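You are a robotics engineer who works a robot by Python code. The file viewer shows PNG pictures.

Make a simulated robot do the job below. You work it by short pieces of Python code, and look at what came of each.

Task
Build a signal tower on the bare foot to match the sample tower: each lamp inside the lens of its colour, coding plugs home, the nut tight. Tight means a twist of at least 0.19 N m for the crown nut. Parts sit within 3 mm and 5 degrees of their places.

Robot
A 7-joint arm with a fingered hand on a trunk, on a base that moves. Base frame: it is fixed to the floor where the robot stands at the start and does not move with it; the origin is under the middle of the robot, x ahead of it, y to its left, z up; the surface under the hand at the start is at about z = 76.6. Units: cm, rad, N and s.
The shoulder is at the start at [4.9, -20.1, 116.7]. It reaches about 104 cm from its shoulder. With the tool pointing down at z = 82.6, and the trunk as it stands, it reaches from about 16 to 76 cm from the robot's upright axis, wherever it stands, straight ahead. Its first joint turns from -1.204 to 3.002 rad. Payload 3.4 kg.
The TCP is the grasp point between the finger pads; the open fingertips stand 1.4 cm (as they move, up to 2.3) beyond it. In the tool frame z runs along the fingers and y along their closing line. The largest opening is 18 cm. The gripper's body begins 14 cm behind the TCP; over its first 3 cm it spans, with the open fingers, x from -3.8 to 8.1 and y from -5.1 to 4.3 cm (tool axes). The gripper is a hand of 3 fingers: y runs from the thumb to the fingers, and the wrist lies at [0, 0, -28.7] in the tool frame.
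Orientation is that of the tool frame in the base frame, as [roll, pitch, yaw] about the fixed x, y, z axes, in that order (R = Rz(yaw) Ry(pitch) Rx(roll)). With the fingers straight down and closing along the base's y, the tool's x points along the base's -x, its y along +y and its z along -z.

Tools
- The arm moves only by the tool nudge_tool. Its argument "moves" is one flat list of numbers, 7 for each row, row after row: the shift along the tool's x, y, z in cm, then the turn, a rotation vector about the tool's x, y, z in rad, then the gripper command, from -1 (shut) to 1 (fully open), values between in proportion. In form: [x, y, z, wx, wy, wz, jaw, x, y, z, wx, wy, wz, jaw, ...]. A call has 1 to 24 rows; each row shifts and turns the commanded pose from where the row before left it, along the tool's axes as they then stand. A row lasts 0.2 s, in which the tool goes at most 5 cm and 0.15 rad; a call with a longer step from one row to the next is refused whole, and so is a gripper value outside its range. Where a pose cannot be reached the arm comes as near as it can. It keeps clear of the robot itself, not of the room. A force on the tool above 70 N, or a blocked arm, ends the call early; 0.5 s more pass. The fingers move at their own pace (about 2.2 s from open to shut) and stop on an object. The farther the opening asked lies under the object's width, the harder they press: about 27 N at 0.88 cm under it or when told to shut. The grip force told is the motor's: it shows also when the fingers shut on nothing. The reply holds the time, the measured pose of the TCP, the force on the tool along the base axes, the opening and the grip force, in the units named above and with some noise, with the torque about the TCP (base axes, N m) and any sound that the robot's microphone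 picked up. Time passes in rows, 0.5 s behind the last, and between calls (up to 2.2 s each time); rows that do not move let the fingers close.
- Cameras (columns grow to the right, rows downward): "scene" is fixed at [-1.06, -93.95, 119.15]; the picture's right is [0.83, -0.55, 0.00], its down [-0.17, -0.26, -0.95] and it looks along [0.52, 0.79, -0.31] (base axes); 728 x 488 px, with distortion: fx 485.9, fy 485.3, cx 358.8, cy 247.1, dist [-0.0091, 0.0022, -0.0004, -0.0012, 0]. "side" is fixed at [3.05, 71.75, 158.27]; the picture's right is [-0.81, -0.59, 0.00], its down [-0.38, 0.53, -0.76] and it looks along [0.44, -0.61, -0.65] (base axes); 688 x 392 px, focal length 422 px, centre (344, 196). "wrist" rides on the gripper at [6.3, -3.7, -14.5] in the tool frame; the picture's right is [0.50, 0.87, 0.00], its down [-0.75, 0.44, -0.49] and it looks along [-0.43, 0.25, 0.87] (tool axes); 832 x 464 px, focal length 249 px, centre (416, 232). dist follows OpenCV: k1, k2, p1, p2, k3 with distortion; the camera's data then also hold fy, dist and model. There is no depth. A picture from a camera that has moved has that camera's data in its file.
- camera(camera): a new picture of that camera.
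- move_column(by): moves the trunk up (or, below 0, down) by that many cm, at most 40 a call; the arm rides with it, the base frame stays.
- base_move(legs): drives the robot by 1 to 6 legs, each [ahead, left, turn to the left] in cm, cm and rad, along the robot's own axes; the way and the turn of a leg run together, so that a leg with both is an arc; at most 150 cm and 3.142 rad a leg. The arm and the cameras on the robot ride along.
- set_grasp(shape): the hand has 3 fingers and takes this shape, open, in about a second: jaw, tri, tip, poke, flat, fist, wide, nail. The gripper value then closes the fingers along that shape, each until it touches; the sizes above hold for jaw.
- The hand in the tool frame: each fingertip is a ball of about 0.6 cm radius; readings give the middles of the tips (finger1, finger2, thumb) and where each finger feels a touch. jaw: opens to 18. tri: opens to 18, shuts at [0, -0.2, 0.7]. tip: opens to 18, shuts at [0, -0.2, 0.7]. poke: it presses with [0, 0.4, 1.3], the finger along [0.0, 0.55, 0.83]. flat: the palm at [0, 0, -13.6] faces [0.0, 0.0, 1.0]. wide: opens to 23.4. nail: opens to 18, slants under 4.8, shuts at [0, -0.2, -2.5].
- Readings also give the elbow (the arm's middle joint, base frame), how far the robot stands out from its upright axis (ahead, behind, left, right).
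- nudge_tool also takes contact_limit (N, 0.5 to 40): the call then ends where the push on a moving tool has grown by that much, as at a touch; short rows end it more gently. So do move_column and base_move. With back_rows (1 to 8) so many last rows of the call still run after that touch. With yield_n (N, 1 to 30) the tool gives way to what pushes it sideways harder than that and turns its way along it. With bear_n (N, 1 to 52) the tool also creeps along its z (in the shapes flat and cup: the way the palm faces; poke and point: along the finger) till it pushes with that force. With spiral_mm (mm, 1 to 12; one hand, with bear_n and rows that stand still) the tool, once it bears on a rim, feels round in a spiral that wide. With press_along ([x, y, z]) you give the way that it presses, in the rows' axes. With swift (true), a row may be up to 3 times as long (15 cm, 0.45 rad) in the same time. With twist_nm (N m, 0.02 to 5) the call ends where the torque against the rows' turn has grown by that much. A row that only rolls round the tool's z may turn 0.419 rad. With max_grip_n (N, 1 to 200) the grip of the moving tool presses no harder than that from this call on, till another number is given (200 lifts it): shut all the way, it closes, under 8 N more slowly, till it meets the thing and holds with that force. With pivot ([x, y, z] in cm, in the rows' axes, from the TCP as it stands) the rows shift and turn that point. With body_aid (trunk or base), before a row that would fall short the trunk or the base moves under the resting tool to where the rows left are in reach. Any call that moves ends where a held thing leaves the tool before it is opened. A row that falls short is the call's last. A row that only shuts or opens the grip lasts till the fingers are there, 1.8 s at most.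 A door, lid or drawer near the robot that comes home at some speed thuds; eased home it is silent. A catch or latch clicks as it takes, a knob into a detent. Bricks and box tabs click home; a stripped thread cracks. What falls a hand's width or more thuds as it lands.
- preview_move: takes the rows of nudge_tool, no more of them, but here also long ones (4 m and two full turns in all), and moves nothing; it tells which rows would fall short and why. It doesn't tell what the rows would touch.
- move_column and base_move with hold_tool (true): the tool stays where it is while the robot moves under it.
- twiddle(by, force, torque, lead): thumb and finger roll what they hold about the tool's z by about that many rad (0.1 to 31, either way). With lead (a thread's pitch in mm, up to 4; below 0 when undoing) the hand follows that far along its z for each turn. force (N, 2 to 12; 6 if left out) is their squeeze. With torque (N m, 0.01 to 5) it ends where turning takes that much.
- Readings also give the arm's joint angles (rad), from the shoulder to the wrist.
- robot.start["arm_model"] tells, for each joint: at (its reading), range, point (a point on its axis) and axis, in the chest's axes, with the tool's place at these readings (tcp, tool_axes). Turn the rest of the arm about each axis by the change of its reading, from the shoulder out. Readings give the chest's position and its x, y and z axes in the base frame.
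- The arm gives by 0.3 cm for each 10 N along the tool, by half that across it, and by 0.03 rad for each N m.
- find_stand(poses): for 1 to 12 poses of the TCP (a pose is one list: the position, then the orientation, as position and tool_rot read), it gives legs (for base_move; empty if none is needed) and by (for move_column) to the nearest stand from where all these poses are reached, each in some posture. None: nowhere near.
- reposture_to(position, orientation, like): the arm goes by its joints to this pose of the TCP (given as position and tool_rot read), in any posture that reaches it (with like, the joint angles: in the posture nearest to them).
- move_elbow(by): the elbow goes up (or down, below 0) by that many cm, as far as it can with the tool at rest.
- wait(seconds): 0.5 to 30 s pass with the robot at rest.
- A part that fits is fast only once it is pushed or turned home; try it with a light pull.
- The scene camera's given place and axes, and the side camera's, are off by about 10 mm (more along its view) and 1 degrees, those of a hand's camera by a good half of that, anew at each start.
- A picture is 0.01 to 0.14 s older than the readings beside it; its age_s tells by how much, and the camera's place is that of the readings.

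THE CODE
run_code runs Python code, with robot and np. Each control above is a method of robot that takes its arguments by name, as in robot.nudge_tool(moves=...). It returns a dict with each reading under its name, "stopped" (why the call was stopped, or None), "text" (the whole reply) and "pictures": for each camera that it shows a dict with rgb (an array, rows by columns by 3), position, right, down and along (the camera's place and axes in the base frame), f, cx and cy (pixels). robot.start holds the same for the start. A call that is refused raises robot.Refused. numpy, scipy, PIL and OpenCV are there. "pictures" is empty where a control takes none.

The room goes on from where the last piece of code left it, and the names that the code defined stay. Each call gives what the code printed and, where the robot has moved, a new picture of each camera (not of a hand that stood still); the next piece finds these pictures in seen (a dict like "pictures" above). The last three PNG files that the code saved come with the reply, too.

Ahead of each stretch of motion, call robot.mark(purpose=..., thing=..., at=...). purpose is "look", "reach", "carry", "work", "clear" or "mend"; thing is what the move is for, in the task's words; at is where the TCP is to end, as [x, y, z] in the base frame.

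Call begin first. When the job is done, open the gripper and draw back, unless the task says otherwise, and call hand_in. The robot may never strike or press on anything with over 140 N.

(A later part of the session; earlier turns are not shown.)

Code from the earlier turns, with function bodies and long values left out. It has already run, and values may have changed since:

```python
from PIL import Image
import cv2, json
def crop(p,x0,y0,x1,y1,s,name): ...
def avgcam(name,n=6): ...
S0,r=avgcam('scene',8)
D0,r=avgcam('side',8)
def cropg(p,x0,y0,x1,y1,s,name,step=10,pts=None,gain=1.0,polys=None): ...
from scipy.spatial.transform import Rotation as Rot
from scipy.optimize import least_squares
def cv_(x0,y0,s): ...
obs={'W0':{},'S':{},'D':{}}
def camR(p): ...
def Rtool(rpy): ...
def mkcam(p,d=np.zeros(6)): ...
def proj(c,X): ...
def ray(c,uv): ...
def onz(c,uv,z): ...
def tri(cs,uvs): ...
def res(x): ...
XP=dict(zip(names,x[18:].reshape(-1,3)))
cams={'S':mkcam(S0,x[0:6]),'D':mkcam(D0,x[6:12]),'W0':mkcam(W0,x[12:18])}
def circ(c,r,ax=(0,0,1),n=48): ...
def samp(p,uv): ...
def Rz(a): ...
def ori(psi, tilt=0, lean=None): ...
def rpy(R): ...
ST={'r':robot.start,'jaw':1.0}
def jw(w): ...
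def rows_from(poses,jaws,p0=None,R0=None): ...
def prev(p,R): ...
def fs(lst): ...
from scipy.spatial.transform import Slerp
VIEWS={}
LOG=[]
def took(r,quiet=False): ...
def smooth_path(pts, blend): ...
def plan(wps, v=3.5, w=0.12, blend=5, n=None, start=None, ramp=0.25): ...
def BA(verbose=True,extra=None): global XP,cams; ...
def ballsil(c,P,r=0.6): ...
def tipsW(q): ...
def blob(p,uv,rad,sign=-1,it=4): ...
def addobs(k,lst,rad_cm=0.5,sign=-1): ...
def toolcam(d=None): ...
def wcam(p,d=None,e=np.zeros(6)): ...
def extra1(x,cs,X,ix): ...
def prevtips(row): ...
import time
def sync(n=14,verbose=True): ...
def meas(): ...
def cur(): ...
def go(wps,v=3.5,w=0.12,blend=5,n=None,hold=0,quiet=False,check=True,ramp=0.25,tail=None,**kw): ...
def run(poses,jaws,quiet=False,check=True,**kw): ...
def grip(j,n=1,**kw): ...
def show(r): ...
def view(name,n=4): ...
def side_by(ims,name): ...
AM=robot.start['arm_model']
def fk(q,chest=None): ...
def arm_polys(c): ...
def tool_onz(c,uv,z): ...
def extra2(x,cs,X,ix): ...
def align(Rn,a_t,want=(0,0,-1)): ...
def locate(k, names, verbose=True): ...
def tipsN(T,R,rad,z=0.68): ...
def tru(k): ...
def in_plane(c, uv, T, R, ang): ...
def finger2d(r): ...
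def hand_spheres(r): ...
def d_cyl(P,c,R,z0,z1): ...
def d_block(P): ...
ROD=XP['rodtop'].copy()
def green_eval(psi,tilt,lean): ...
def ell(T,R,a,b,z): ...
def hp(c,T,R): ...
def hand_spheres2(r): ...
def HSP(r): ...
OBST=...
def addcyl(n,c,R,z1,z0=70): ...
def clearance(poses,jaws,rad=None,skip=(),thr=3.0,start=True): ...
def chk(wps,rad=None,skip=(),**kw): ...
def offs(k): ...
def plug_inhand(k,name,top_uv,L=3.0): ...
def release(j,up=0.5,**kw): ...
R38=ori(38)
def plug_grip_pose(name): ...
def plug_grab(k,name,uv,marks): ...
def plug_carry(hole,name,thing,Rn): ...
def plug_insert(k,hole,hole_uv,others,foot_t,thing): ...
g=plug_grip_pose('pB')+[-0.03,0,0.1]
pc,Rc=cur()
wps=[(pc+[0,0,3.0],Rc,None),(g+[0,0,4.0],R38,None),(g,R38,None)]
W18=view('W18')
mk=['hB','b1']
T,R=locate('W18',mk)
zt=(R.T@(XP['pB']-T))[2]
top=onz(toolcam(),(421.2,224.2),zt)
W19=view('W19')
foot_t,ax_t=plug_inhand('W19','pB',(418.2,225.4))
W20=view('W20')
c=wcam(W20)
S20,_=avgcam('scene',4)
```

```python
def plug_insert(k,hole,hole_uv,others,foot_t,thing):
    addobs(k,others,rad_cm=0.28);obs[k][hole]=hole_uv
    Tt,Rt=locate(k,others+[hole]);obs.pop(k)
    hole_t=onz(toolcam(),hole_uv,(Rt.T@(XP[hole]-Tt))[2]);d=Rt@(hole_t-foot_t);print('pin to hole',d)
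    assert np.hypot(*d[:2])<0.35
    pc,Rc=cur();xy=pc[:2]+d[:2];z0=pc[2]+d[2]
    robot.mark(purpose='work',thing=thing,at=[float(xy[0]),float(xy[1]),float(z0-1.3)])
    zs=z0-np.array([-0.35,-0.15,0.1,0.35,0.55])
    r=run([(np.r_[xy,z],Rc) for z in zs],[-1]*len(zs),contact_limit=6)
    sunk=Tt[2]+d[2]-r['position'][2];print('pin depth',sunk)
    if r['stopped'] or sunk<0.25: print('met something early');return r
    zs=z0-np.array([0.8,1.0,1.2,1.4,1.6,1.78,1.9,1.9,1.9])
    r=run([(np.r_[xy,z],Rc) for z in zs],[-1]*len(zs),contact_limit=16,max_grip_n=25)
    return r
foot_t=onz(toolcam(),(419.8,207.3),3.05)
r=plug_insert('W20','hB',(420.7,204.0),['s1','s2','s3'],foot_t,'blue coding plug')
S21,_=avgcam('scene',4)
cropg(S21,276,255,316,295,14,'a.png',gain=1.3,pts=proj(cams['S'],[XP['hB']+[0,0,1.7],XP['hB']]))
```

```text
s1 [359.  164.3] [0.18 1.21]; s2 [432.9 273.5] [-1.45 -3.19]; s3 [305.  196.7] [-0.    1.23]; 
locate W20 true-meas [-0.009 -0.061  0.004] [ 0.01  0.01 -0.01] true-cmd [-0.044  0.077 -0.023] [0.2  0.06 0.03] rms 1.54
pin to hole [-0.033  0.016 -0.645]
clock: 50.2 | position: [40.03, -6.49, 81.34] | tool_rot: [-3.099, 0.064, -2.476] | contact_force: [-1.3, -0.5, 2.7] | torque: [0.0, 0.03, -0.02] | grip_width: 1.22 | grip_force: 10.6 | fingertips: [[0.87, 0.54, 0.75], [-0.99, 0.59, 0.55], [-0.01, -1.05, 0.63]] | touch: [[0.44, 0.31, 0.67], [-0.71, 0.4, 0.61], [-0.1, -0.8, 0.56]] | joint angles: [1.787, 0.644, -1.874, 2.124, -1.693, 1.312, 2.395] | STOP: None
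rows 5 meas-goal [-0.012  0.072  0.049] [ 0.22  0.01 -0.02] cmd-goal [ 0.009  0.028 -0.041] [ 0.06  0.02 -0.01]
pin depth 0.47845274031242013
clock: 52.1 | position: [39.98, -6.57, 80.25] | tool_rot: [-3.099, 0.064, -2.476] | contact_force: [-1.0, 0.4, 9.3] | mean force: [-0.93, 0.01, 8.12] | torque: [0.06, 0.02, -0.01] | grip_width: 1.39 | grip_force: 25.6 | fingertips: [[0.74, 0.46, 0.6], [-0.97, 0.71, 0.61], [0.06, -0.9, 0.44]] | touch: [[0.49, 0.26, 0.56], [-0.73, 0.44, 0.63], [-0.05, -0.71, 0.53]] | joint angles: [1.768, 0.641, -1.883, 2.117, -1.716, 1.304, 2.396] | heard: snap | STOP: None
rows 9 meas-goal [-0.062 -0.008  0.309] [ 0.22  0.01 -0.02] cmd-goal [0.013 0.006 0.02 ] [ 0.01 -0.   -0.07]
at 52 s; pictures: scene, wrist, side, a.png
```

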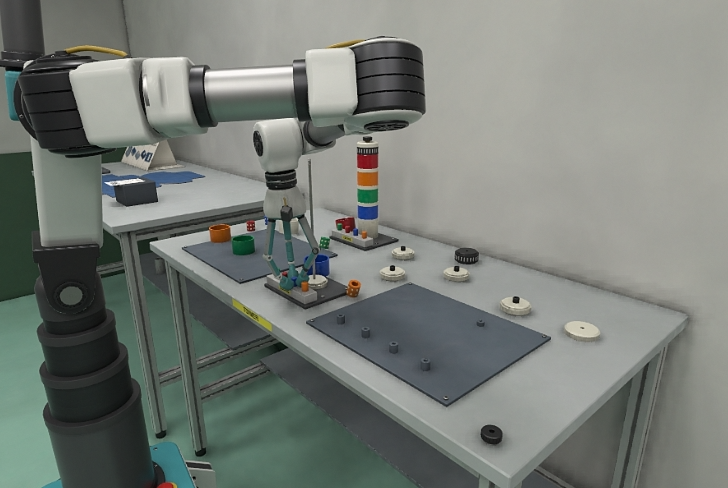

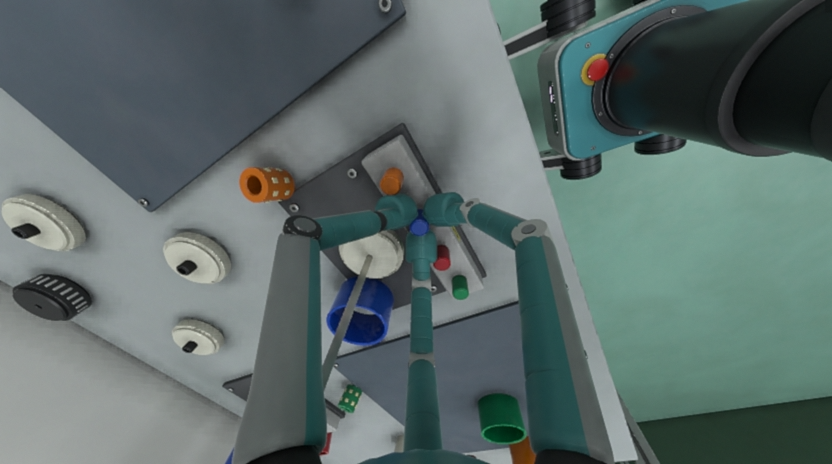

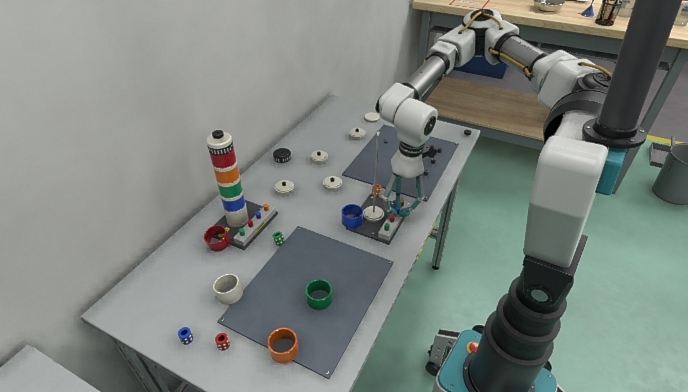

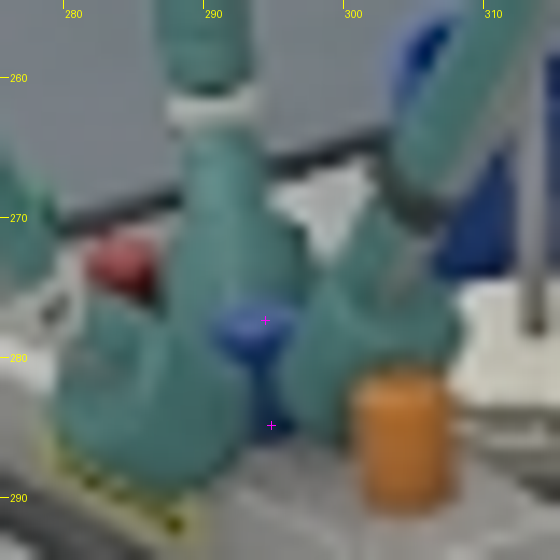

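```python
from scipy.spatial import ConvexHull
from scipy.ndimage import gaussian_filter
def axis_of(tx,ty): a=np.array([tx,ty,1.]);return a/np.linalg.norm(a)
def frame_of(a):
    e1=np.cross([0,1.,0],a);e1/=np.linalg.norm(e1);return e1,np.cross(a,e1)
def handmask(q,c=None):
    # pixels hidden by the hand in a wrist view (from the finger model)
    r=np.mean(np.hypot(q['tips'][:,0],q['tips'][:,1]));C,Rr,tag=HSP(r);tc=toolcam();m=np.zeros((464,832),np.uint8)
    for P,rr,t in zip(C,Rr,tag):
        if t>=20 or (P-tc['C'])@tc['R'][:,2]<rr+0.3: continue
        cv2.fillConvexPoly(m,np.clip(ballsil(tc,P,rr+0.08),-3000,3000).round().astype(np.int32),1)
    m[445:]=1;return m
def edge_samples(c,base,a,prof,rings,n=72):
    # returns model points as (radius idx in list, angle) on the outline and on named rings
    e1,e2=frame_of(a);t=np.linspace(0,2*np.pi,n,endpoint=False);dirs=np.outer(np.cos(t),e1)+np.outer(np.sin(t),e2)
    pts=np.concatenate([base+h*a+r*dirs for r,h in prof]);uv=proj(c,pts);hull=ConvexHull(uv).vertices;cen=uv.mean(0);out=[]
    for i,j in zip(hull,np.roll(hull,-1)):
        L=np.linalg.norm(uv[j]-uv[i]);
        if L<1e-6: continue
        tn=(uv[j]-uv[i])/L;nn=np.array([tn[1],-tn[0]]);nn*=np.sign(nn@(uv[i]-cen));k=max(1,int(L/1.5))
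        for s in (np.arange(k)+0.5)/k: out.append((i//n,t[i%n],j//n,t[j%n],s,nn,L/k))
    for ri,side in rings:
        r,h=prof[ri];uv=proj(c,base+h*a+r*dirs);cen=uv.mean(0);vd=c['C']-(base+h*a);vd-=a*(vd@a);vd/=np.linalg.norm(vd)
        for i in range(n):
            if side and (dirs[i]@vd)*side<0.15: continue
            j=(i+1)%n;L=np.linalg.norm(uv[j]-uv[i]);tn=(uv[j]-uv[i])/L;nn=np.array([tn[1],-tn[0]]);nn*=np.sign(nn@(uv[i]-cen));out.append((ri,t[i],ri,t[j],0.5,nn,L))
    return out
def pts_of(S,base,a,prof):
    e1,e2=frame_of(a);pr=np.array(prof);i=np.array([s[0] for s in S]);ti=np.array([s[1] for s in S]);j=np.array([s[2] for s in S]);tj=np.array([s[3] for s in S]);w=np.array([s[4] for s in S])[:,None]
    F=lambda k,t:base+np.outer(pr[k,1],a)+pr[k,0][:,None]*(np.outer(np.cos(t),e1)+np.outer(np.sin(t),e2))
    return (1-w)*F(i,ti)+w*F(j,tj)
def fit_part(views,model,x0,sig,rings=(),reach=(4,3,2,1.5,1.5),verbose=True,gmin=5):
    # views: list of (picture, camera, mask); model(x)->(base,axis,profile)
    x=np.array(x0,float);x0=x.copy();sig=np.array(sig,float)
    for rc in reach:
        base,a,prof=model(x);data=[]
        for p,c,m in views:
            S=edge_samples(c,base,a,prof,rings);uv=proj(c,pts_of(S,base,a,prof));N=np.array([s[5] for s in S]);wl=np.array([s[6] for s in S])
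            s=np.arange(-rc-1,rc+1.01,0.25);col=samp(p,uv[:,None,:]+s[None,:,None]*N[:,None,:])
            g=np.linalg.norm(col[:,4:]-col[:,:-4],axis=2);ss=s[2:-2];gw=g*np.exp(-0.5*(ss/(rc*1.0))**2);k=gw.argmax(1);ar=np.arange(len(k))
            wv=np.clip(g-0.6*g[ar,k][:,None],0,None)*(np.abs(ss[None]-ss[k][:,None])<=1.0);off=(wv*ss).sum(1)/(wv.sum(1)+1e-9)
            H,W=p['rgb'].shape[:2];ok=(g[ar,k]>gmin)&(uv[:,0]>2)&(uv[:,0]<W-3)&(uv[:,1]>2)&(uv[:,1]<H-3)
            if m is not None: ok&=m[np.clip(uv[:,1].round().astype(int),0,H-1),np.clip(uv[:,0].round().astype(int),0,W-1)]==0
            if ok.sum()>3: data.append((c,[q for q,o in zip(S,ok) if o],(uv+off[:,None]*N)[ok],N[ok],np.sqrt(np.minimum(wl[ok],2)/2)))
        def res(x):
            b,a,pr=model(x);r=[]
            for c,S,tg,N,w in data:
                e=((proj(c,pts_of(S,b,a,pr))-tg)*N).sum(1)/0.4;r.append(w*np.sign(e)*np.sqrt(2*np.log1p(e*e/2)))
            return np.concatenate(r+[(x-x0)/sig])
        sol=least_squares(res,x,x_scale=sig);x=sol.x
    sd=np.sqrt(np.diag(np.linalg.pinv(sol.jac.T@sol.jac)))
    if verbose: print('fit',x,'sd',sd,'n',len(sol.fun),'rms',np.sqrt(np.mean(sol.fun**2)).round(2))
    return x
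def overlay(views,model,x,name,size=300,pad=8,gain=1.3,n=28):
    base,a,prof=model(x);ims=[]
    for p,c,m in views:
        pl=[proj(c,circ(base+h*a,r,a,n)) for r,h in prof];al=np.concatenate(pl);cen=(al.max(0)+al.min(0))/2;hw=int((al.max(0)-al.min(0)).max()/2+pad)
        x0,y0=int(cen[0])-hw,int(cen[1])-hw;ims.append(cropg(p,x0,y0,x0+2*hw,y0+2*hw,size/(2*hw),None,step=0,polys=pl,gain=gain))
    if name: side_by(ims,name)
    return ims
def grid(rows,name):
    W=max(sum(i.size[0] for i in r) for r in rows);H=sum(max(i.size[1] for i in r) for r in rows);o=Image.new('RGB',(W,H));y=0
    for r in rows:
        x=0
        for i in r:o.paste(i,(x,y));x+=i.size[0]
        y+=max(i.size[1] for i in r)
    o.save(name)
for k in ['W10','W11']: obs.pop(k,None)
BA(verbose=['rodbase','rodtop'],extra=extra2)
VV={'S':(S0,cams['S'],None),'D':(D0,cams['D'],None)}
for k in cams:
    if k not in VV: VV[k]=(VIEWS[k],cams[k],handmask(VIEWS[k]))
print(list(VV))
def ring_model(x): return np.array(x[:3]),axis_of(x[3],x[4]),[(x[5],0),(x[5],x[6]),(x[7],x[6])]
PART={};rows=[]
for nm,top,vs in [('lensG',(319-0.5,289),['S','D','W9','W5','W12']),('lensO',(282.5,339.5),['S','D','W9','W12']),('tube',(225.3,283),['S','D','W9','W12','W1']),('lensR',(214.5,233.5),['D','W0','W12','W1']),('lensB',(351.5,211),['S','D','W0','W12','W5'])]:
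    t=onz(cams['D'],top,80.2);views=[VV[k] for k in vs]
    x=fit_part(views,ring_model,[t[0]-(0.5 if nm=='tube' else 0),t[1]-(0.7 if nm=='lensR' else 0),76.4,0.15 if nm=='tube' else 0,0.2 if nm=='lensR' else 0,2.8,3.8,2.5],[1,1,.3,.2,.2,.1,.3,.1],rings=[(2,0)],reach=(6,4,3,2,1.5,1.5));PART[nm]=x
    rows.append(overlay(views,ring_model,x,None,size=240))
grid(rows,'a.png')
```

```text
rms 0.6188089484759791
[[ 0.32  -0.001  1.608 -0.004 -0.008  0.008]
 [-0.142  0.182 -0.352  0.003  0.01   0.015]
 [-0.131 -0.121 -1.341  0.004 -0.008  0.001]]
sdW [0.027 0.045 0.074 0.001 0.001 0.001]
W0 [ 0.015 -0.015  0.003] [-0.023 -0.411 -0.841]
W1 [-0.145 -0.128 -0.005] [ 0.086  0.803 -0.076]
W2 [-0.01   0.021  0.022] [0.114 0.106 0.796]
W3 [-0.002  0.014 -0.027] [-0.317 -0.245 -0.008]
W4 [ 0.006  0.014 -0.059] [-0.382 -0.284  0.05 ]
W5 [0.03  0.007 0.059] [-0.092 -0.003 -0.033]
W7 [ 0.028 -0.006  0.054] [ 0.017 -0.013  0.026]
W6 [ 0.131 -0.027 -0.048] [-0.177 -0.066  0.117]
W8 [-0.068  0.022  0.01 ] [0.056 0.025 0.213]
W9 [0.005 0.024 0.036] [ 0.167 -0.097  0.27 ]
W12 [-0.05   0.042 -0.002] [ 0.09   0.064 -0.1  ]
W18 [-0.002 -0.026 -0.014] [ 0.041  0.055 -0.19 ]
W19 [ 0.001 -0.033 -0.014] [ 0.074  0.059 -0.272]
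R_nl [ 37.457 -18.842  76.705] [0.063 0.078 0.086] [('D', [-0.8, 0.5])]
rodbase [46.181 -3.737 78.063] [0.037 0.052 0.085] []
rodtop [ 46.177  -3.727 104.474] [0.044 0.059 0.133] [('D', [-0.1, -1.4])]
['S', 'D', 'W0', 'W1', 'W2', 'W3', 'W4', 'W5', 'W7', 'W6', 'W8', 'W9', 'W12', 'W18', 'W19']
fit [41.539 27.459 76.5   -0.005  0.029  2.863  3.762  2.617] sd [0.011 0.019 0.017 0.004 0.004 0.008 0.017 0.013] n 580 rms 0.69
fit [39.842 41.946 76.417  0.01  -0.022  2.758  3.909  2.653] sd [0.014 0.016 0.016 0.004 0.003 0.011 0.017 0.012] n 574 rms 0.79
fit [59.652 38.148 76.264  0.151  0.016  2.917  3.952  2.606] sd [0.015 0.019 0.016 0.004 0.004 0.01  0.017 0.017] n 788 rms 0.76
fit [74.332 28.021 76.574 -0.014  0.253  2.797  3.837  2.699] sd [0.021 0.02  0.022 0.006 0.004 0.013 0.022 0.021] n 583 rms 0.62
fit [49.754  1.724 76.685  0.032  0.003  2.857  3.88   2.837] sd [0.012 0.014 0.022 0.003 0.004 0.006 0.02  0.008] n 751 rms 0.86
at 52 s; pictures: a.png
```

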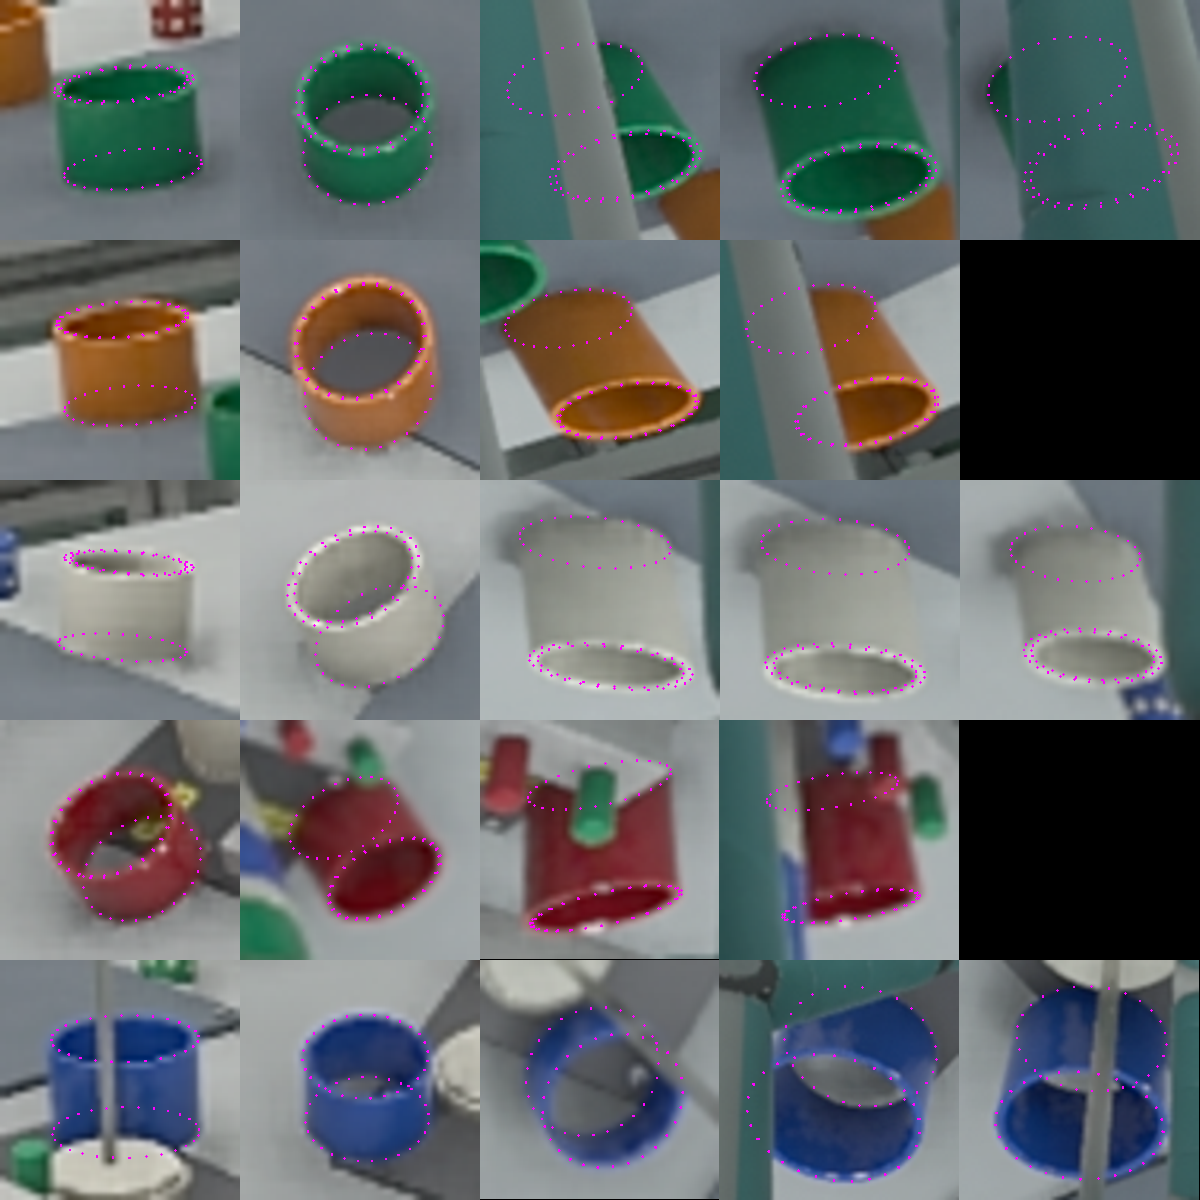

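```python
TAB=75.92
def disc_model(x): # x: pos(3 = table point), tilt(2), R, rim z0, rim z1, spigot r, spigot top, hub r, hub top
    return np.array(x[:3]),axis_of(x[3],x[4]),[(x[5],x[6]),(x[5],x[7]),(x[8],x[9]),(x[10],x[9]),(x[10],x[11])]
rows=[]
for nm,vs in [('d4',['S','W1','W2','W3']),('d1',['S','W5','W7','W12','W18']),('d3',['S','W1','W5','W9','W12']),('d2',['S','D','W5','W7','W18'])]:
    views=[VV[k] for k in vs]
    x=fit_part(views,disc_model,[*XP[nm][:2],TAB,0,0,2.8,0.4,1.4,2.45,1.8,0.52,2.75],[.3,.3,.02,.01,.01,.1,.2,.2,.1,.2,.05,.2],rings=[(2,1),(3,1),(4,-1)],reach=(3,2,1.5,1.5));PART[nm]=x
    rows.append(overlay(views,disc_model,x,None,size=290,pad=4,n=20,gain=1.0))
grid(rows,'a.png')
rows=[]
for nm,vs,tl in [('lampO',['S','W9','W12','W18','W5'],(0.05,-0.25)),('lampG',['S','D','W12','W5','W1'],(0.2,0)),('lampB',['S','D','W12'],(0,0)),('lampR',['S','D','W5'],(0,0))]:
    views=[VV[k] for k in vs];b=XP[nm]-2.7*axis_of(*tl)
    x=fit_part(views,ring_model,[*b,*tl,1.15,2.7,0.6],[.4,.4,.3,.15,.15,.1,.3,.1],rings=[(2,0)],reach=(4,3,2,1.5,1.5));PART[nm]=x
    rows.append(overlay(views,ring_model,x,None,size=240,pad=5,n=20))
grid(rows,'b.png')
```

```text
fit [ 73.518 -36.549  75.92   -0.012   0.002   2.977   0.481   1.328   2.61    1.7     0.533   2.804] sd [0.014 0.004 0.02  0.004 0.002 0.005 0.027 0.028 0.007 0.024 0.009 0.028] n 806 rms 0.68
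fit [63.952 -8.69  75.925 -0.019 -0.002  2.942  0.596  1.475  2.568  1.81   0.445  2.938] sd [0.015 0.006 0.02  0.003 0.002 0.006 0.024 0.026 0.008 0.022 0.013 0.024] n 954 rms 0.64
fit [ 75.941 -17.384  75.921  -0.019  -0.001   2.948   0.498   1.394   2.57    1.716   0.415   2.866] sd [0.016 0.005 0.02  0.003 0.002 0.007 0.024 0.026 0.009 0.022 0.015 0.025] n 982 rms 0.77
fit [74.863  1.237 75.924 -0.016 -0.004  2.879  0.518  1.522  2.592  1.789  0.392  2.908] sd [0.029 0.016 0.02  0.004 0.003 0.012 0.028 0.034 0.013 0.024 0.023 0.027] n 953 rms 0.62
fit [ 50.718 -12.08   76.478   0.021  -0.381   1.277   2.72    0.652] sd [0.011 0.007 0.013 0.005 0.004 0.003 0.012 0.005] n 855 rms 0.59
fit [61.143 18.797 76.334  0.315  0.064  1.22   2.751  0.654] sd [0.027 0.03  0.022 0.014 0.014 0.01  0.023 0.036] n 820 rms 0.49
fit [59.161 51.5   76.095 -0.013  0.003  1.255  2.382  0.63 ] sd [0.036 0.041 0.031 0.022 0.022 0.015 0.038 0.028] n 454 rms 0.43
fit [51.558 48.073 76.036  0.008 -0.042  1.239  2.509  0.644] sd [0.041 0.048 0.035 0.027 0.027 0.02  0.065 0.031] n 354 rms 0.39
at 52 s; pictures: a.png, b.png
```

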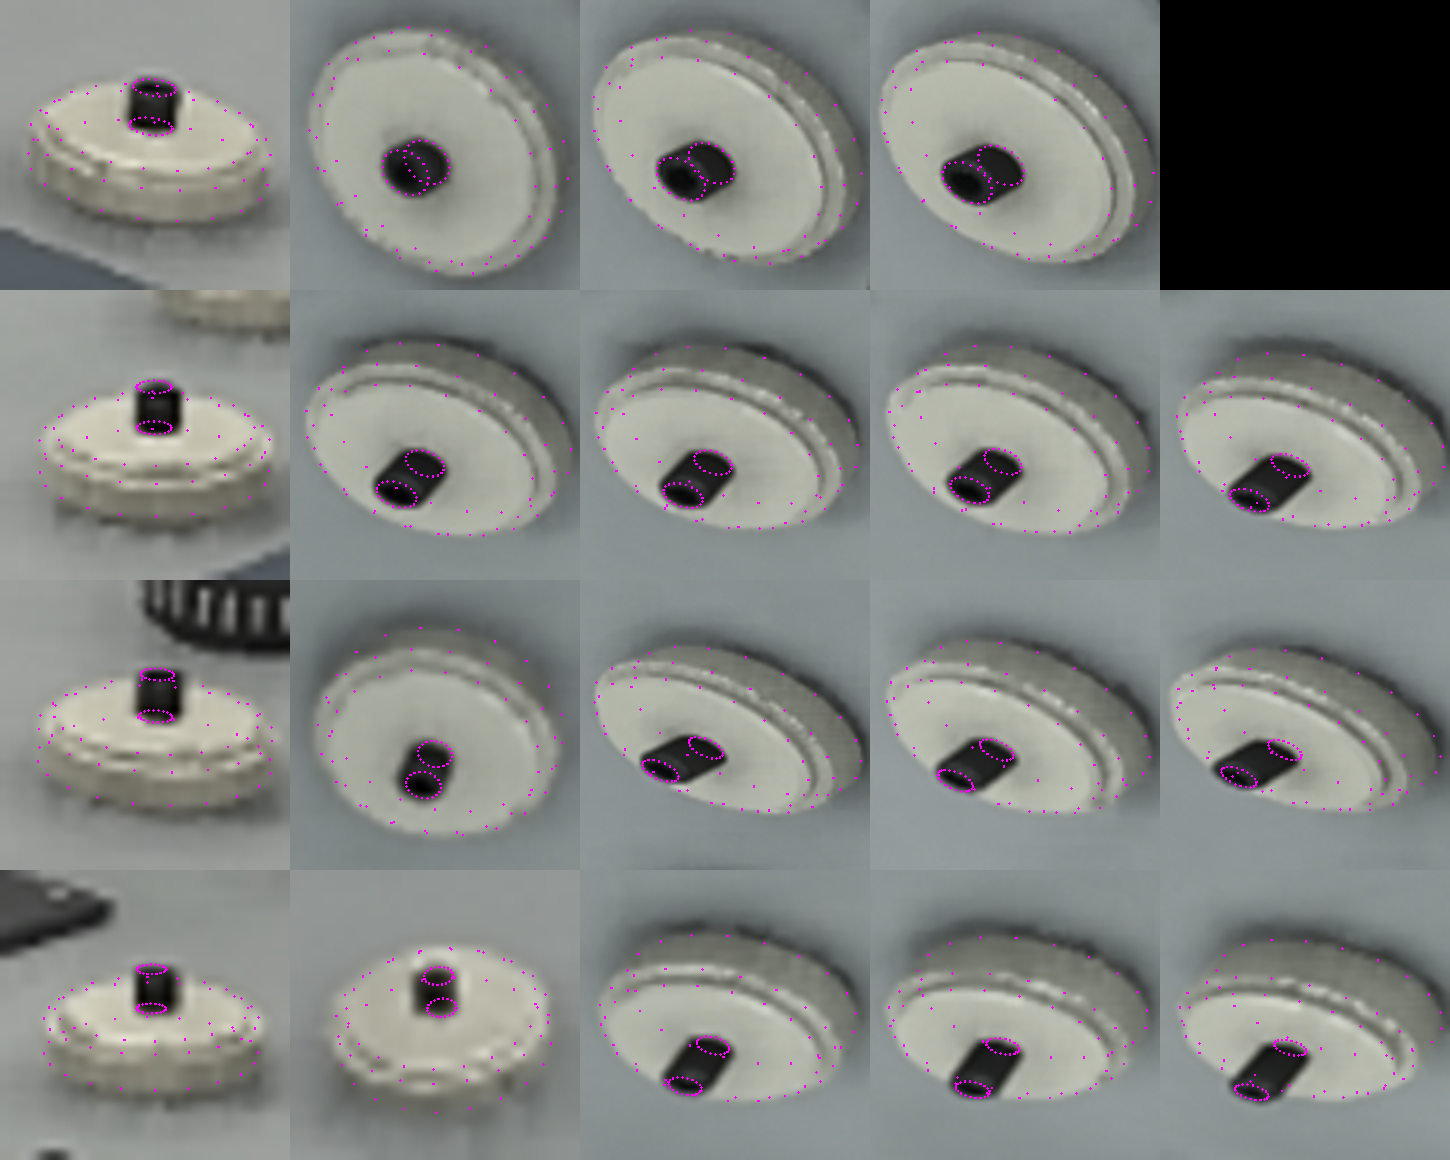

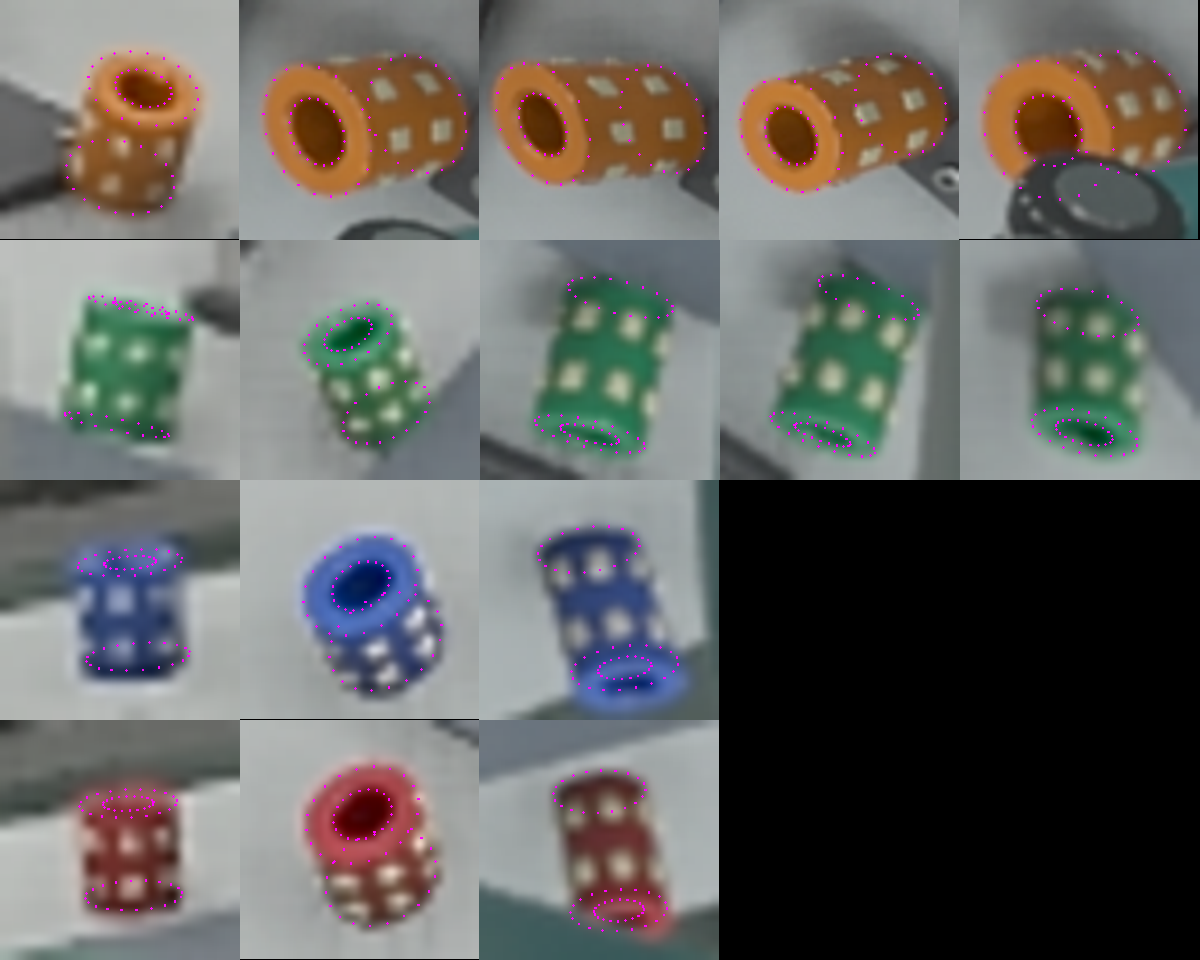

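```python
LIM=np.array(AM['range'])
AP=np.array(AM['point']);AA=np.array(AM['axis']);AA/=np.linalg.norm(AA,axis=1)[:,None];AT=np.array(AM['at'])
def rodr(a,t):
    K=np.array([[0,-a[2],a[1]],[a[2],0,-a[0]],[-a[1],a[0],0]]);return np.eye(3)+np.sin(t)*K+(1-np.cos(t))*K@K
TA=np.array(AM['tool_axes']).T;uu,_,vv=np.linalg.svd(TA);TA=uu@vv
def fkc(q,cp,cR):
    Rr=np.eye(3);t=np.zeros(3);pts=np.zeros((7,3));axs=np.zeros((7,3))
    for i in range(7):
        pts[i]=Rr@AP[i]+t;axs[i]=Rr@AA[i];Q=rodr(AA[i],q[i]-AT[i]);t=Rr@(AP[i]-Q@AP[i])+t;Rr=Rr@Q
    return cp+pts@cR.T,axs@cR.T,cp+cR@(Rr@np.array(AM['tcp'])+t),cR@Rr@TA
def chest(r=None):
    r=ST['r'] if r is None else r;R=np.array(r['chest axes']).T;a,_,b=np.linalg.svd(R);return np.array(r['chest position']),a@b
def ik_step(q,p,R,cp,cR,it=6,qref=None,kref=0.0):
    q=q.copy()
    for k in range(it):
        P,A,t,Rt=fkc(q,cp,cR);J=np.r_[np.cross(A,t-P).T/30,A.T];e=np.r_[(p-t)/30,Rot.from_matrix(R@Rt.T).as_rotvec()]
        W=np.ones(7)
        for _ in range(2):
            Jw=J*W;Jp=Jw.T@np.linalg.inv(Jw@Jw.T+1e-4*np.eye(6));dq=W*(Jp@e)
            if qref is not None and k==0: dq+=kref*W*((np.eye(7)-Jp@Jw)@(qref-q))
            bad=((q+dq<LIM[:,0])|(q+dq>LIM[:,1]))
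            if not bad.any(): break
            W[bad]=0.02
        m=np.abs(dq).max()
        q=np.clip(q+dq*min(1,0.3/(m+1e-9)),LIM[:,0],LIM[:,1])
        if np.abs(e).max()<2e-4 and k>0: break
    P,A,t,Rt=fkc(q,cp,cR);return q,np.linalg.norm(p-t)+30*Rot.from_matrix(R@Rt.T).magnitude()
def ik_path(q,poses,cp,cR,**kw):
    Q=[];E=[]
    for p,R in poses: q,e=ik_step(q,p,R,cp,cR,**kw);Q.append(q);E.append(e)
    return np.array(Q),np.array(E)
def line(a,b,n=12):
    sl=Slerp([0,1],Rot.from_matrix([a[1],b[1]]));return [(a[0]+(b[0]-a[0])*t,sl(t).as_matrix()) for t in np.linspace(0,1,n+1)[1:]]
q=np.array(LOG[0]['joint angles'])
for a,b in zip(LOG[:-1],LOG[1:]):
    pa=(np.array(a['position']),Rtool(a['tool_rot']));pb=(np.array(b['position']),Rtool(b['tool_rot']))
    if np.linalg.norm(pa[0]-pb[0])<4: continue
    off=fkc(np.array(b['joint angles']),*chest(b))[2]-pb[0]
    Q,E=ik_path(np.array(a['joint angles']),[(p+off,R) for p,R in line(pa,pb)],*chest(b))
    print(np.round(Q[-1]-b['joint angles'],3),np.round(fkc(Q[-1],*chest(b))[0][3],1),b['elbow'],b['chest position'])
print(ST['r']['stands out'],ST['r']['trunk travel left (down, up)'])
cropg(S0,30,250,330,488,4,'a.png',step=20,gain=1.5)
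cropg(W18,400,0,760,330,3.2,'b.png',step=20,gain=1.4)
```

```text
[-0.131  0.009  0.194 -0.006 -0.078  0.082  0.002] [ 29.4 -49.7 119.5] [29.15, -49.65, 121.93] [3.16, -0.48, 117.29]
[-0.009  0.003  0.013 -0.003 -0.001  0.004 -0.004] [ 29.4 -49.9 118.3] [29.4, -49.73, 118.04] [3.16, -0.57, 117.11]
[-0.03   0.01   0.034 -0.002 -0.007  0.019 -0.005] [ 34.2 -45.3 118.7] [34.14, -45.02, 119.44] [3.33, -0.56, 116.54]
[-0.01   0.006  0.011 -0.001 -0.001  0.006 -0.006] [ 38.3 -39.2 119.4] [38.12, -39.74, 119.59] [3.36, -0.29, 116.64]
[-0.005  0.005  0.005 -0.001  0.001  0.001 -0.004] [ 40.6 -34.4 119.4] [40.45, -34.46, 119.65] [3.4, -0.25, 116.59]
[-0.     0.005 -0.     0.     0.001 -0.005 -0.004] [ 39.1 -38.  117.9] [39.28, -38.12, 117.82] [3.4, -0.34, 116.66]
[ 0.     0.004 -0.001  0.     0.003 -0.005 -0.004] [ 38.4 -39.2 118.9] [38.27, -39.11, 118.95] [3.38, -0.35, 116.5]
[ 0.003  0.003 -0.004 -0.001  0.004 -0.007 -0.004] [ 35.6 -43.6 117.8] [35.63, -43.13, 117.52] [3.46, -0.41, 116.35]
[-0.005  0.004  0.005 -0.002  0.002  0.001 -0.004] [ 37.1 -41.  120. ] [37.35, -40.69, 120.06] [3.28, -0.47, 116.66]
[48.7, 25.5, 23.8, 48.7] [-27.2, 27.0]
at 52 s; pictures: a.png, b.png
```

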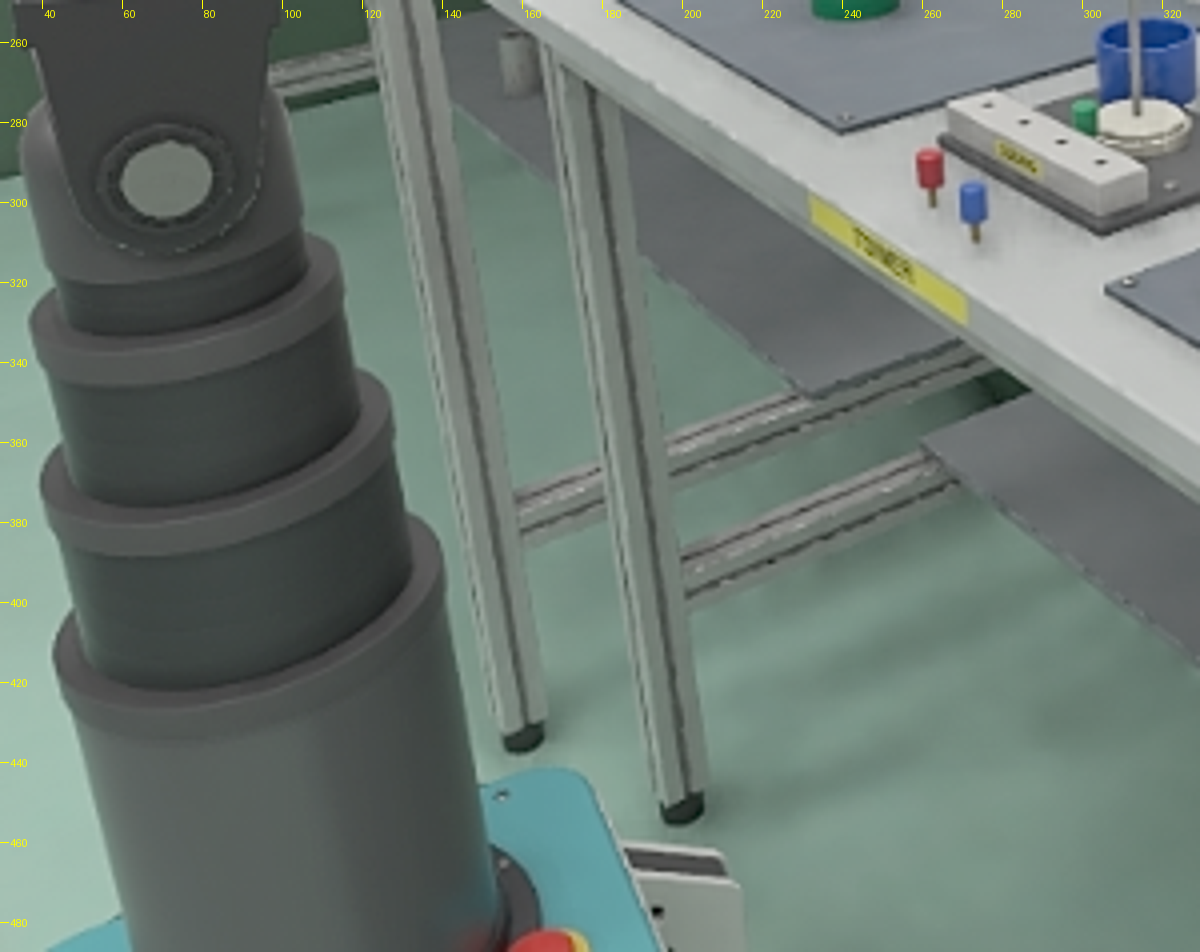

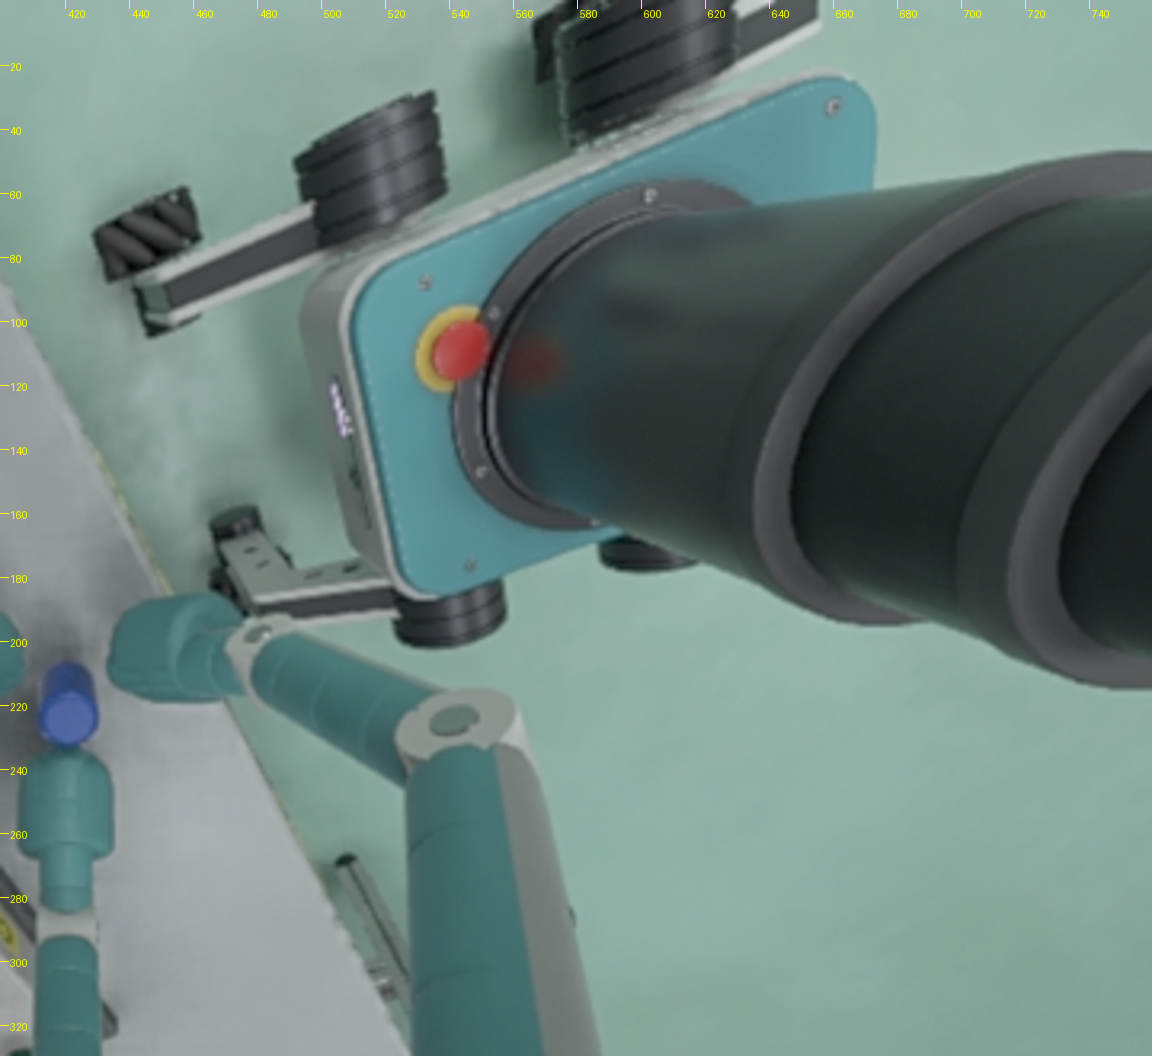

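```python
def arm_spheres(P,A):
    C=[];R=[]
    for t in np.linspace(0,1,9): C.append(P[1]+(P[3]-P[1])*t);R.append(7.0)
    C.append(P[3]+3*A[3]);R.append(7);C.append(P[3]-3*A[3]);R.append(7)
    w=P[5]-6.8*A[5]
    for t in np.linspace(0,1,14): C.append(P[3]+(w-P[3])*t);R.append(6.0 if t<0.45 else 3.9)
    for s in np.linspace(-8,1.5,6): C.append(P[5]+s*A[5]);R.append(3.9)
    return np.array(C),np.array(R)
def arm_clear(Q,cp,cR,towertop=None):
    best={'rod':(99,0),'sample':(99,0)}
    for i,q in enumerate(Q):
        P,A,_,_=fkc(q,cp,cR);C,R=arm_spheres(P,A);C=C+[0.33,-0.35,-0.4]
        for n in best:
            d=(OBST[n](C)-R).min()
            if d<best[n][0]: best[n]=(round(float(d),1),i)
    return best
def stand_chest(bx,by,h,dz=0):
    cp,cR=chest();Z=Rz(np.degrees(h));return Z@(cp-[-0.12,0.26,0])+[bx,by,dz],Z@cR
def pxy(n): return PART[n][:2] if n in PART else XP[n][:2]
def job(L=240,tl=19):
    Rt=ori(L-150,tl);Rv=ori(L-150);seq=[]
    for n,R,zp,zb in [('tube',Rt,79.8,81.2),('d1',Rt,79.3,84.2),('lampB',Rt,78.6,85.7),('lensB',Rt,80,85.8),('d2',Rt,79.3,89),('lampG',Rv,79,90.6),('lensG',Rv,80.3,91),('d3',Rv,77.7,92.3),('lampO',Rv,79,95.5),('lensO',Rv,80.3,96),('d4',Rv,77.7,97),('lampR',Rv,78.6,100),('lensR',Rv,80.3,101),('buz',Rv,78.2,103),('cap',Rv,77.4,104),('nut',Rv,77.7,105.5)]:
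        p=pxy(n);seq.append((n,[(np.r_[p,92],R),(np.r_[p,zp],R),(np.r_[p,92],R),(np.r_[ROD[:2]*0.7+p*0.3,110],R),(np.r_[ROD[:2],109],R),(np.r_[ROD[:2],zb],R),(np.r_[ROD[:2],108],R)]))
    return seq
def sim(bx,by,h,dz=0,L=240,verbose=False):
    cp,cR=stand_chest(bx,by,h,dz);q=np.array(ST['r']['joint angles']);last=fkc(q,cp,cR)[2:];out=[]
    for n,wp in job(L):
        poses=[]
        for w in wp: poses+=line(last,w,4);last=w
        Q,E=ik_path(q,poses,cp,cR,it=10);q=Q[-1];m=np.minimum(Q-LIM[:,0],LIM[:,1]-Q);ac=arm_clear(Q[4:],cp,cR)
        out.append((n,round(E.max(),1),int(m.min(0).argmin())+1,round(m.min(),2),ac['rod'][0],ac['sample'][0],round(Q[7][3],2),round(fkc(Q[23],cp,cR)[0][3][2])))
    return out
for st in [(3,5,0.55,0),(0,10,0.55,0),(0,10,0.55,5),(0,20,0.3,0)]:
    t=time.time();o=sim(*st);print(st,stand_chest(*st)[0],round(time.time()-t,1))
    print('  '+'; '.join(' '.join(str(v) for v in l) for l in o))
```

```text
(3, 5, 0.55, 0) [  6.2     6.247 116.78 ] 1.8
  tube 0.0 4 0.03 4.7 9.6 1.46 113; d1 0.0 4 0.03 7.4 32.9 1.89 113; lampB 0.0 4 0.03 5.5 12.7 0.98 113; lensB 0.0 4 0.03 -0.2 29.4 2.34 113; d2 0.0 4 0.03 10.7 19.7 1.53 112; lampG 0.0 6 0.06 9.2 1.3 1.56 118; lensG 0.0 6 0.06 8.0 18.9 1.84 118; d3 0.0 6 0.03 12.3 29.1 1.27 119; lampO 0.0 6 0.04 5.0 31.7 2.18 120; lensO 0.0 6 0.12 12.7 22.2 1.41 120; d4 0.0 6 0.0 17.0 33.0 1.12 130; lampR 39.7 1 0.0 11.9 9.1 1.34 119; lensR 16.8 1 0.0 11.5 5.7 1.01 122; buz 0.0 1 0.0 13.1 23.8 0.84 144; cap 0.0 6 0.24 20.2 38.7 0.59 142; nut 0.0 2 0.07 23.4 38.6 1.42 134
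(0, 10, 0.55, 0) [  3.2    11.247 116.78 ] 1.9
  tube 0.0 4 0.14 4.4 9.6 1.51 109; d1 0.0 4 0.14 7.3 32.6 1.75 110; lampB 0.0 6 0.14 7.2 13.4 1.09 109; lensB 0.0 6 0.14 -0.2 31.4 2.25 109; d2 0.0 6 0.13 10.7 19.5 1.41 108; lampG 0.0 6 0.01 9.1 1.9 1.55 114; lensG 0.0 6 0.02 11.0 21.7 1.92 113; d3 0.4 1 0.0 12.3 29.0 1.11 113; lampO 0.0 6 0.0 4.9 32.8 2.07 110; lensO 23.6 1 0.0 12.0 17.5 1.68 115; d4 0.0 6 0.19 17.0 34.1 0.85 126; lampR 32.3 1 0.0 11.9 9.5 1.34 117; lensR 12.4 1 0.0 11.2 4.4 0.97 118; buz 5.9 1 0.0 10.8 24.3 0.73 147; cap 13.0 6 0.01 16.2 38.0 0.24 123; nut 0.0 2 0.14 25.0 39.6 1.16 131
(0, 10, 0.55, 5) [  3.2    11.247 121.78 ] 1.7
  tube 0.0 4 0.14 5.8 9.6 1.46 115; d1 0.0 4 0.14 7.3 32.6 1.71 115; lampB 0.0 4 0.14 8.2 14.2 1.04 113; lensB 0.0 4 0.14 -0.2 31.1 2.2 113; d2 0.0 4 0.14 10.6 19.4 1.37 110; lampG 0.0 6 0.06 10.6 2.0 1.51 119; lensG 0.0 6 0.07 11.0 21.4 1.88 119; d3 0.0 6 0.03 12.3 29.0 1.06 118; lampO 0.0 6 0.0 4.9 33.0 2.03 121; lensO 0.0 6 0.05 9.9 19.8 1.49 121; d4 0.0 6 0.0 17.0 33.8 0.8 123; lampR 0.0 6 0.04 6.9 16.5 0.96 123; lensR 0.0 6 0.02 1.7 -0.2 0.75 123; buz 0.0 6 0.03 6.0 23.9 0.35 122; cap 16.1 3 0.0 17.3 37.8 0.15 123; nut 0.0 6 0.03 23.5 38.8 1.11 123
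(0, 20, 0.3, 0) [  3.409  20.416 116.78 ] 1.8
  tube 0.0 6 0.22 1.5 9.1 1.53 114; d1 0.0 6 0.22 7.1 32.4 1.54 113; lampB 0.0 6 0.22 7.2 14.7 1.2 113; lensB 0.0 6 0.22 -0.4 33.5 2.1 113; d2 0.0 6 0.21 10.5 19.3 1.22 112; lampG 0.0 6 0.03 6.5 3.0 1.51 118; lensG 0.0 6 0.03 8.2 21.3 1.97 118; d3 0.0 6 0.04 12.3 28.9 0.77 118; lampO 0.0 6 0.04 4.8 33.5 1.89 119; lensO 0.0 6 0.1 16.0 25.3 1.67 119; d4 0.2 3 0.0 9.4 35.7 0.12 120; lampR 0.0 1 0.09 17.7 20.7 1.18 121; lensR 0.0 1 0.01 7.7 -0.5 0.78 122; buz 3.6 3 0.0 0.9 23.3 0.26 120; cap 23.1 3 0.0 12.9 39.7 0.08 124; nut 0.0 6 0.0 25.5 41.0 0.7 130
at 52 s; pictures: none, as the robot has not moved
```

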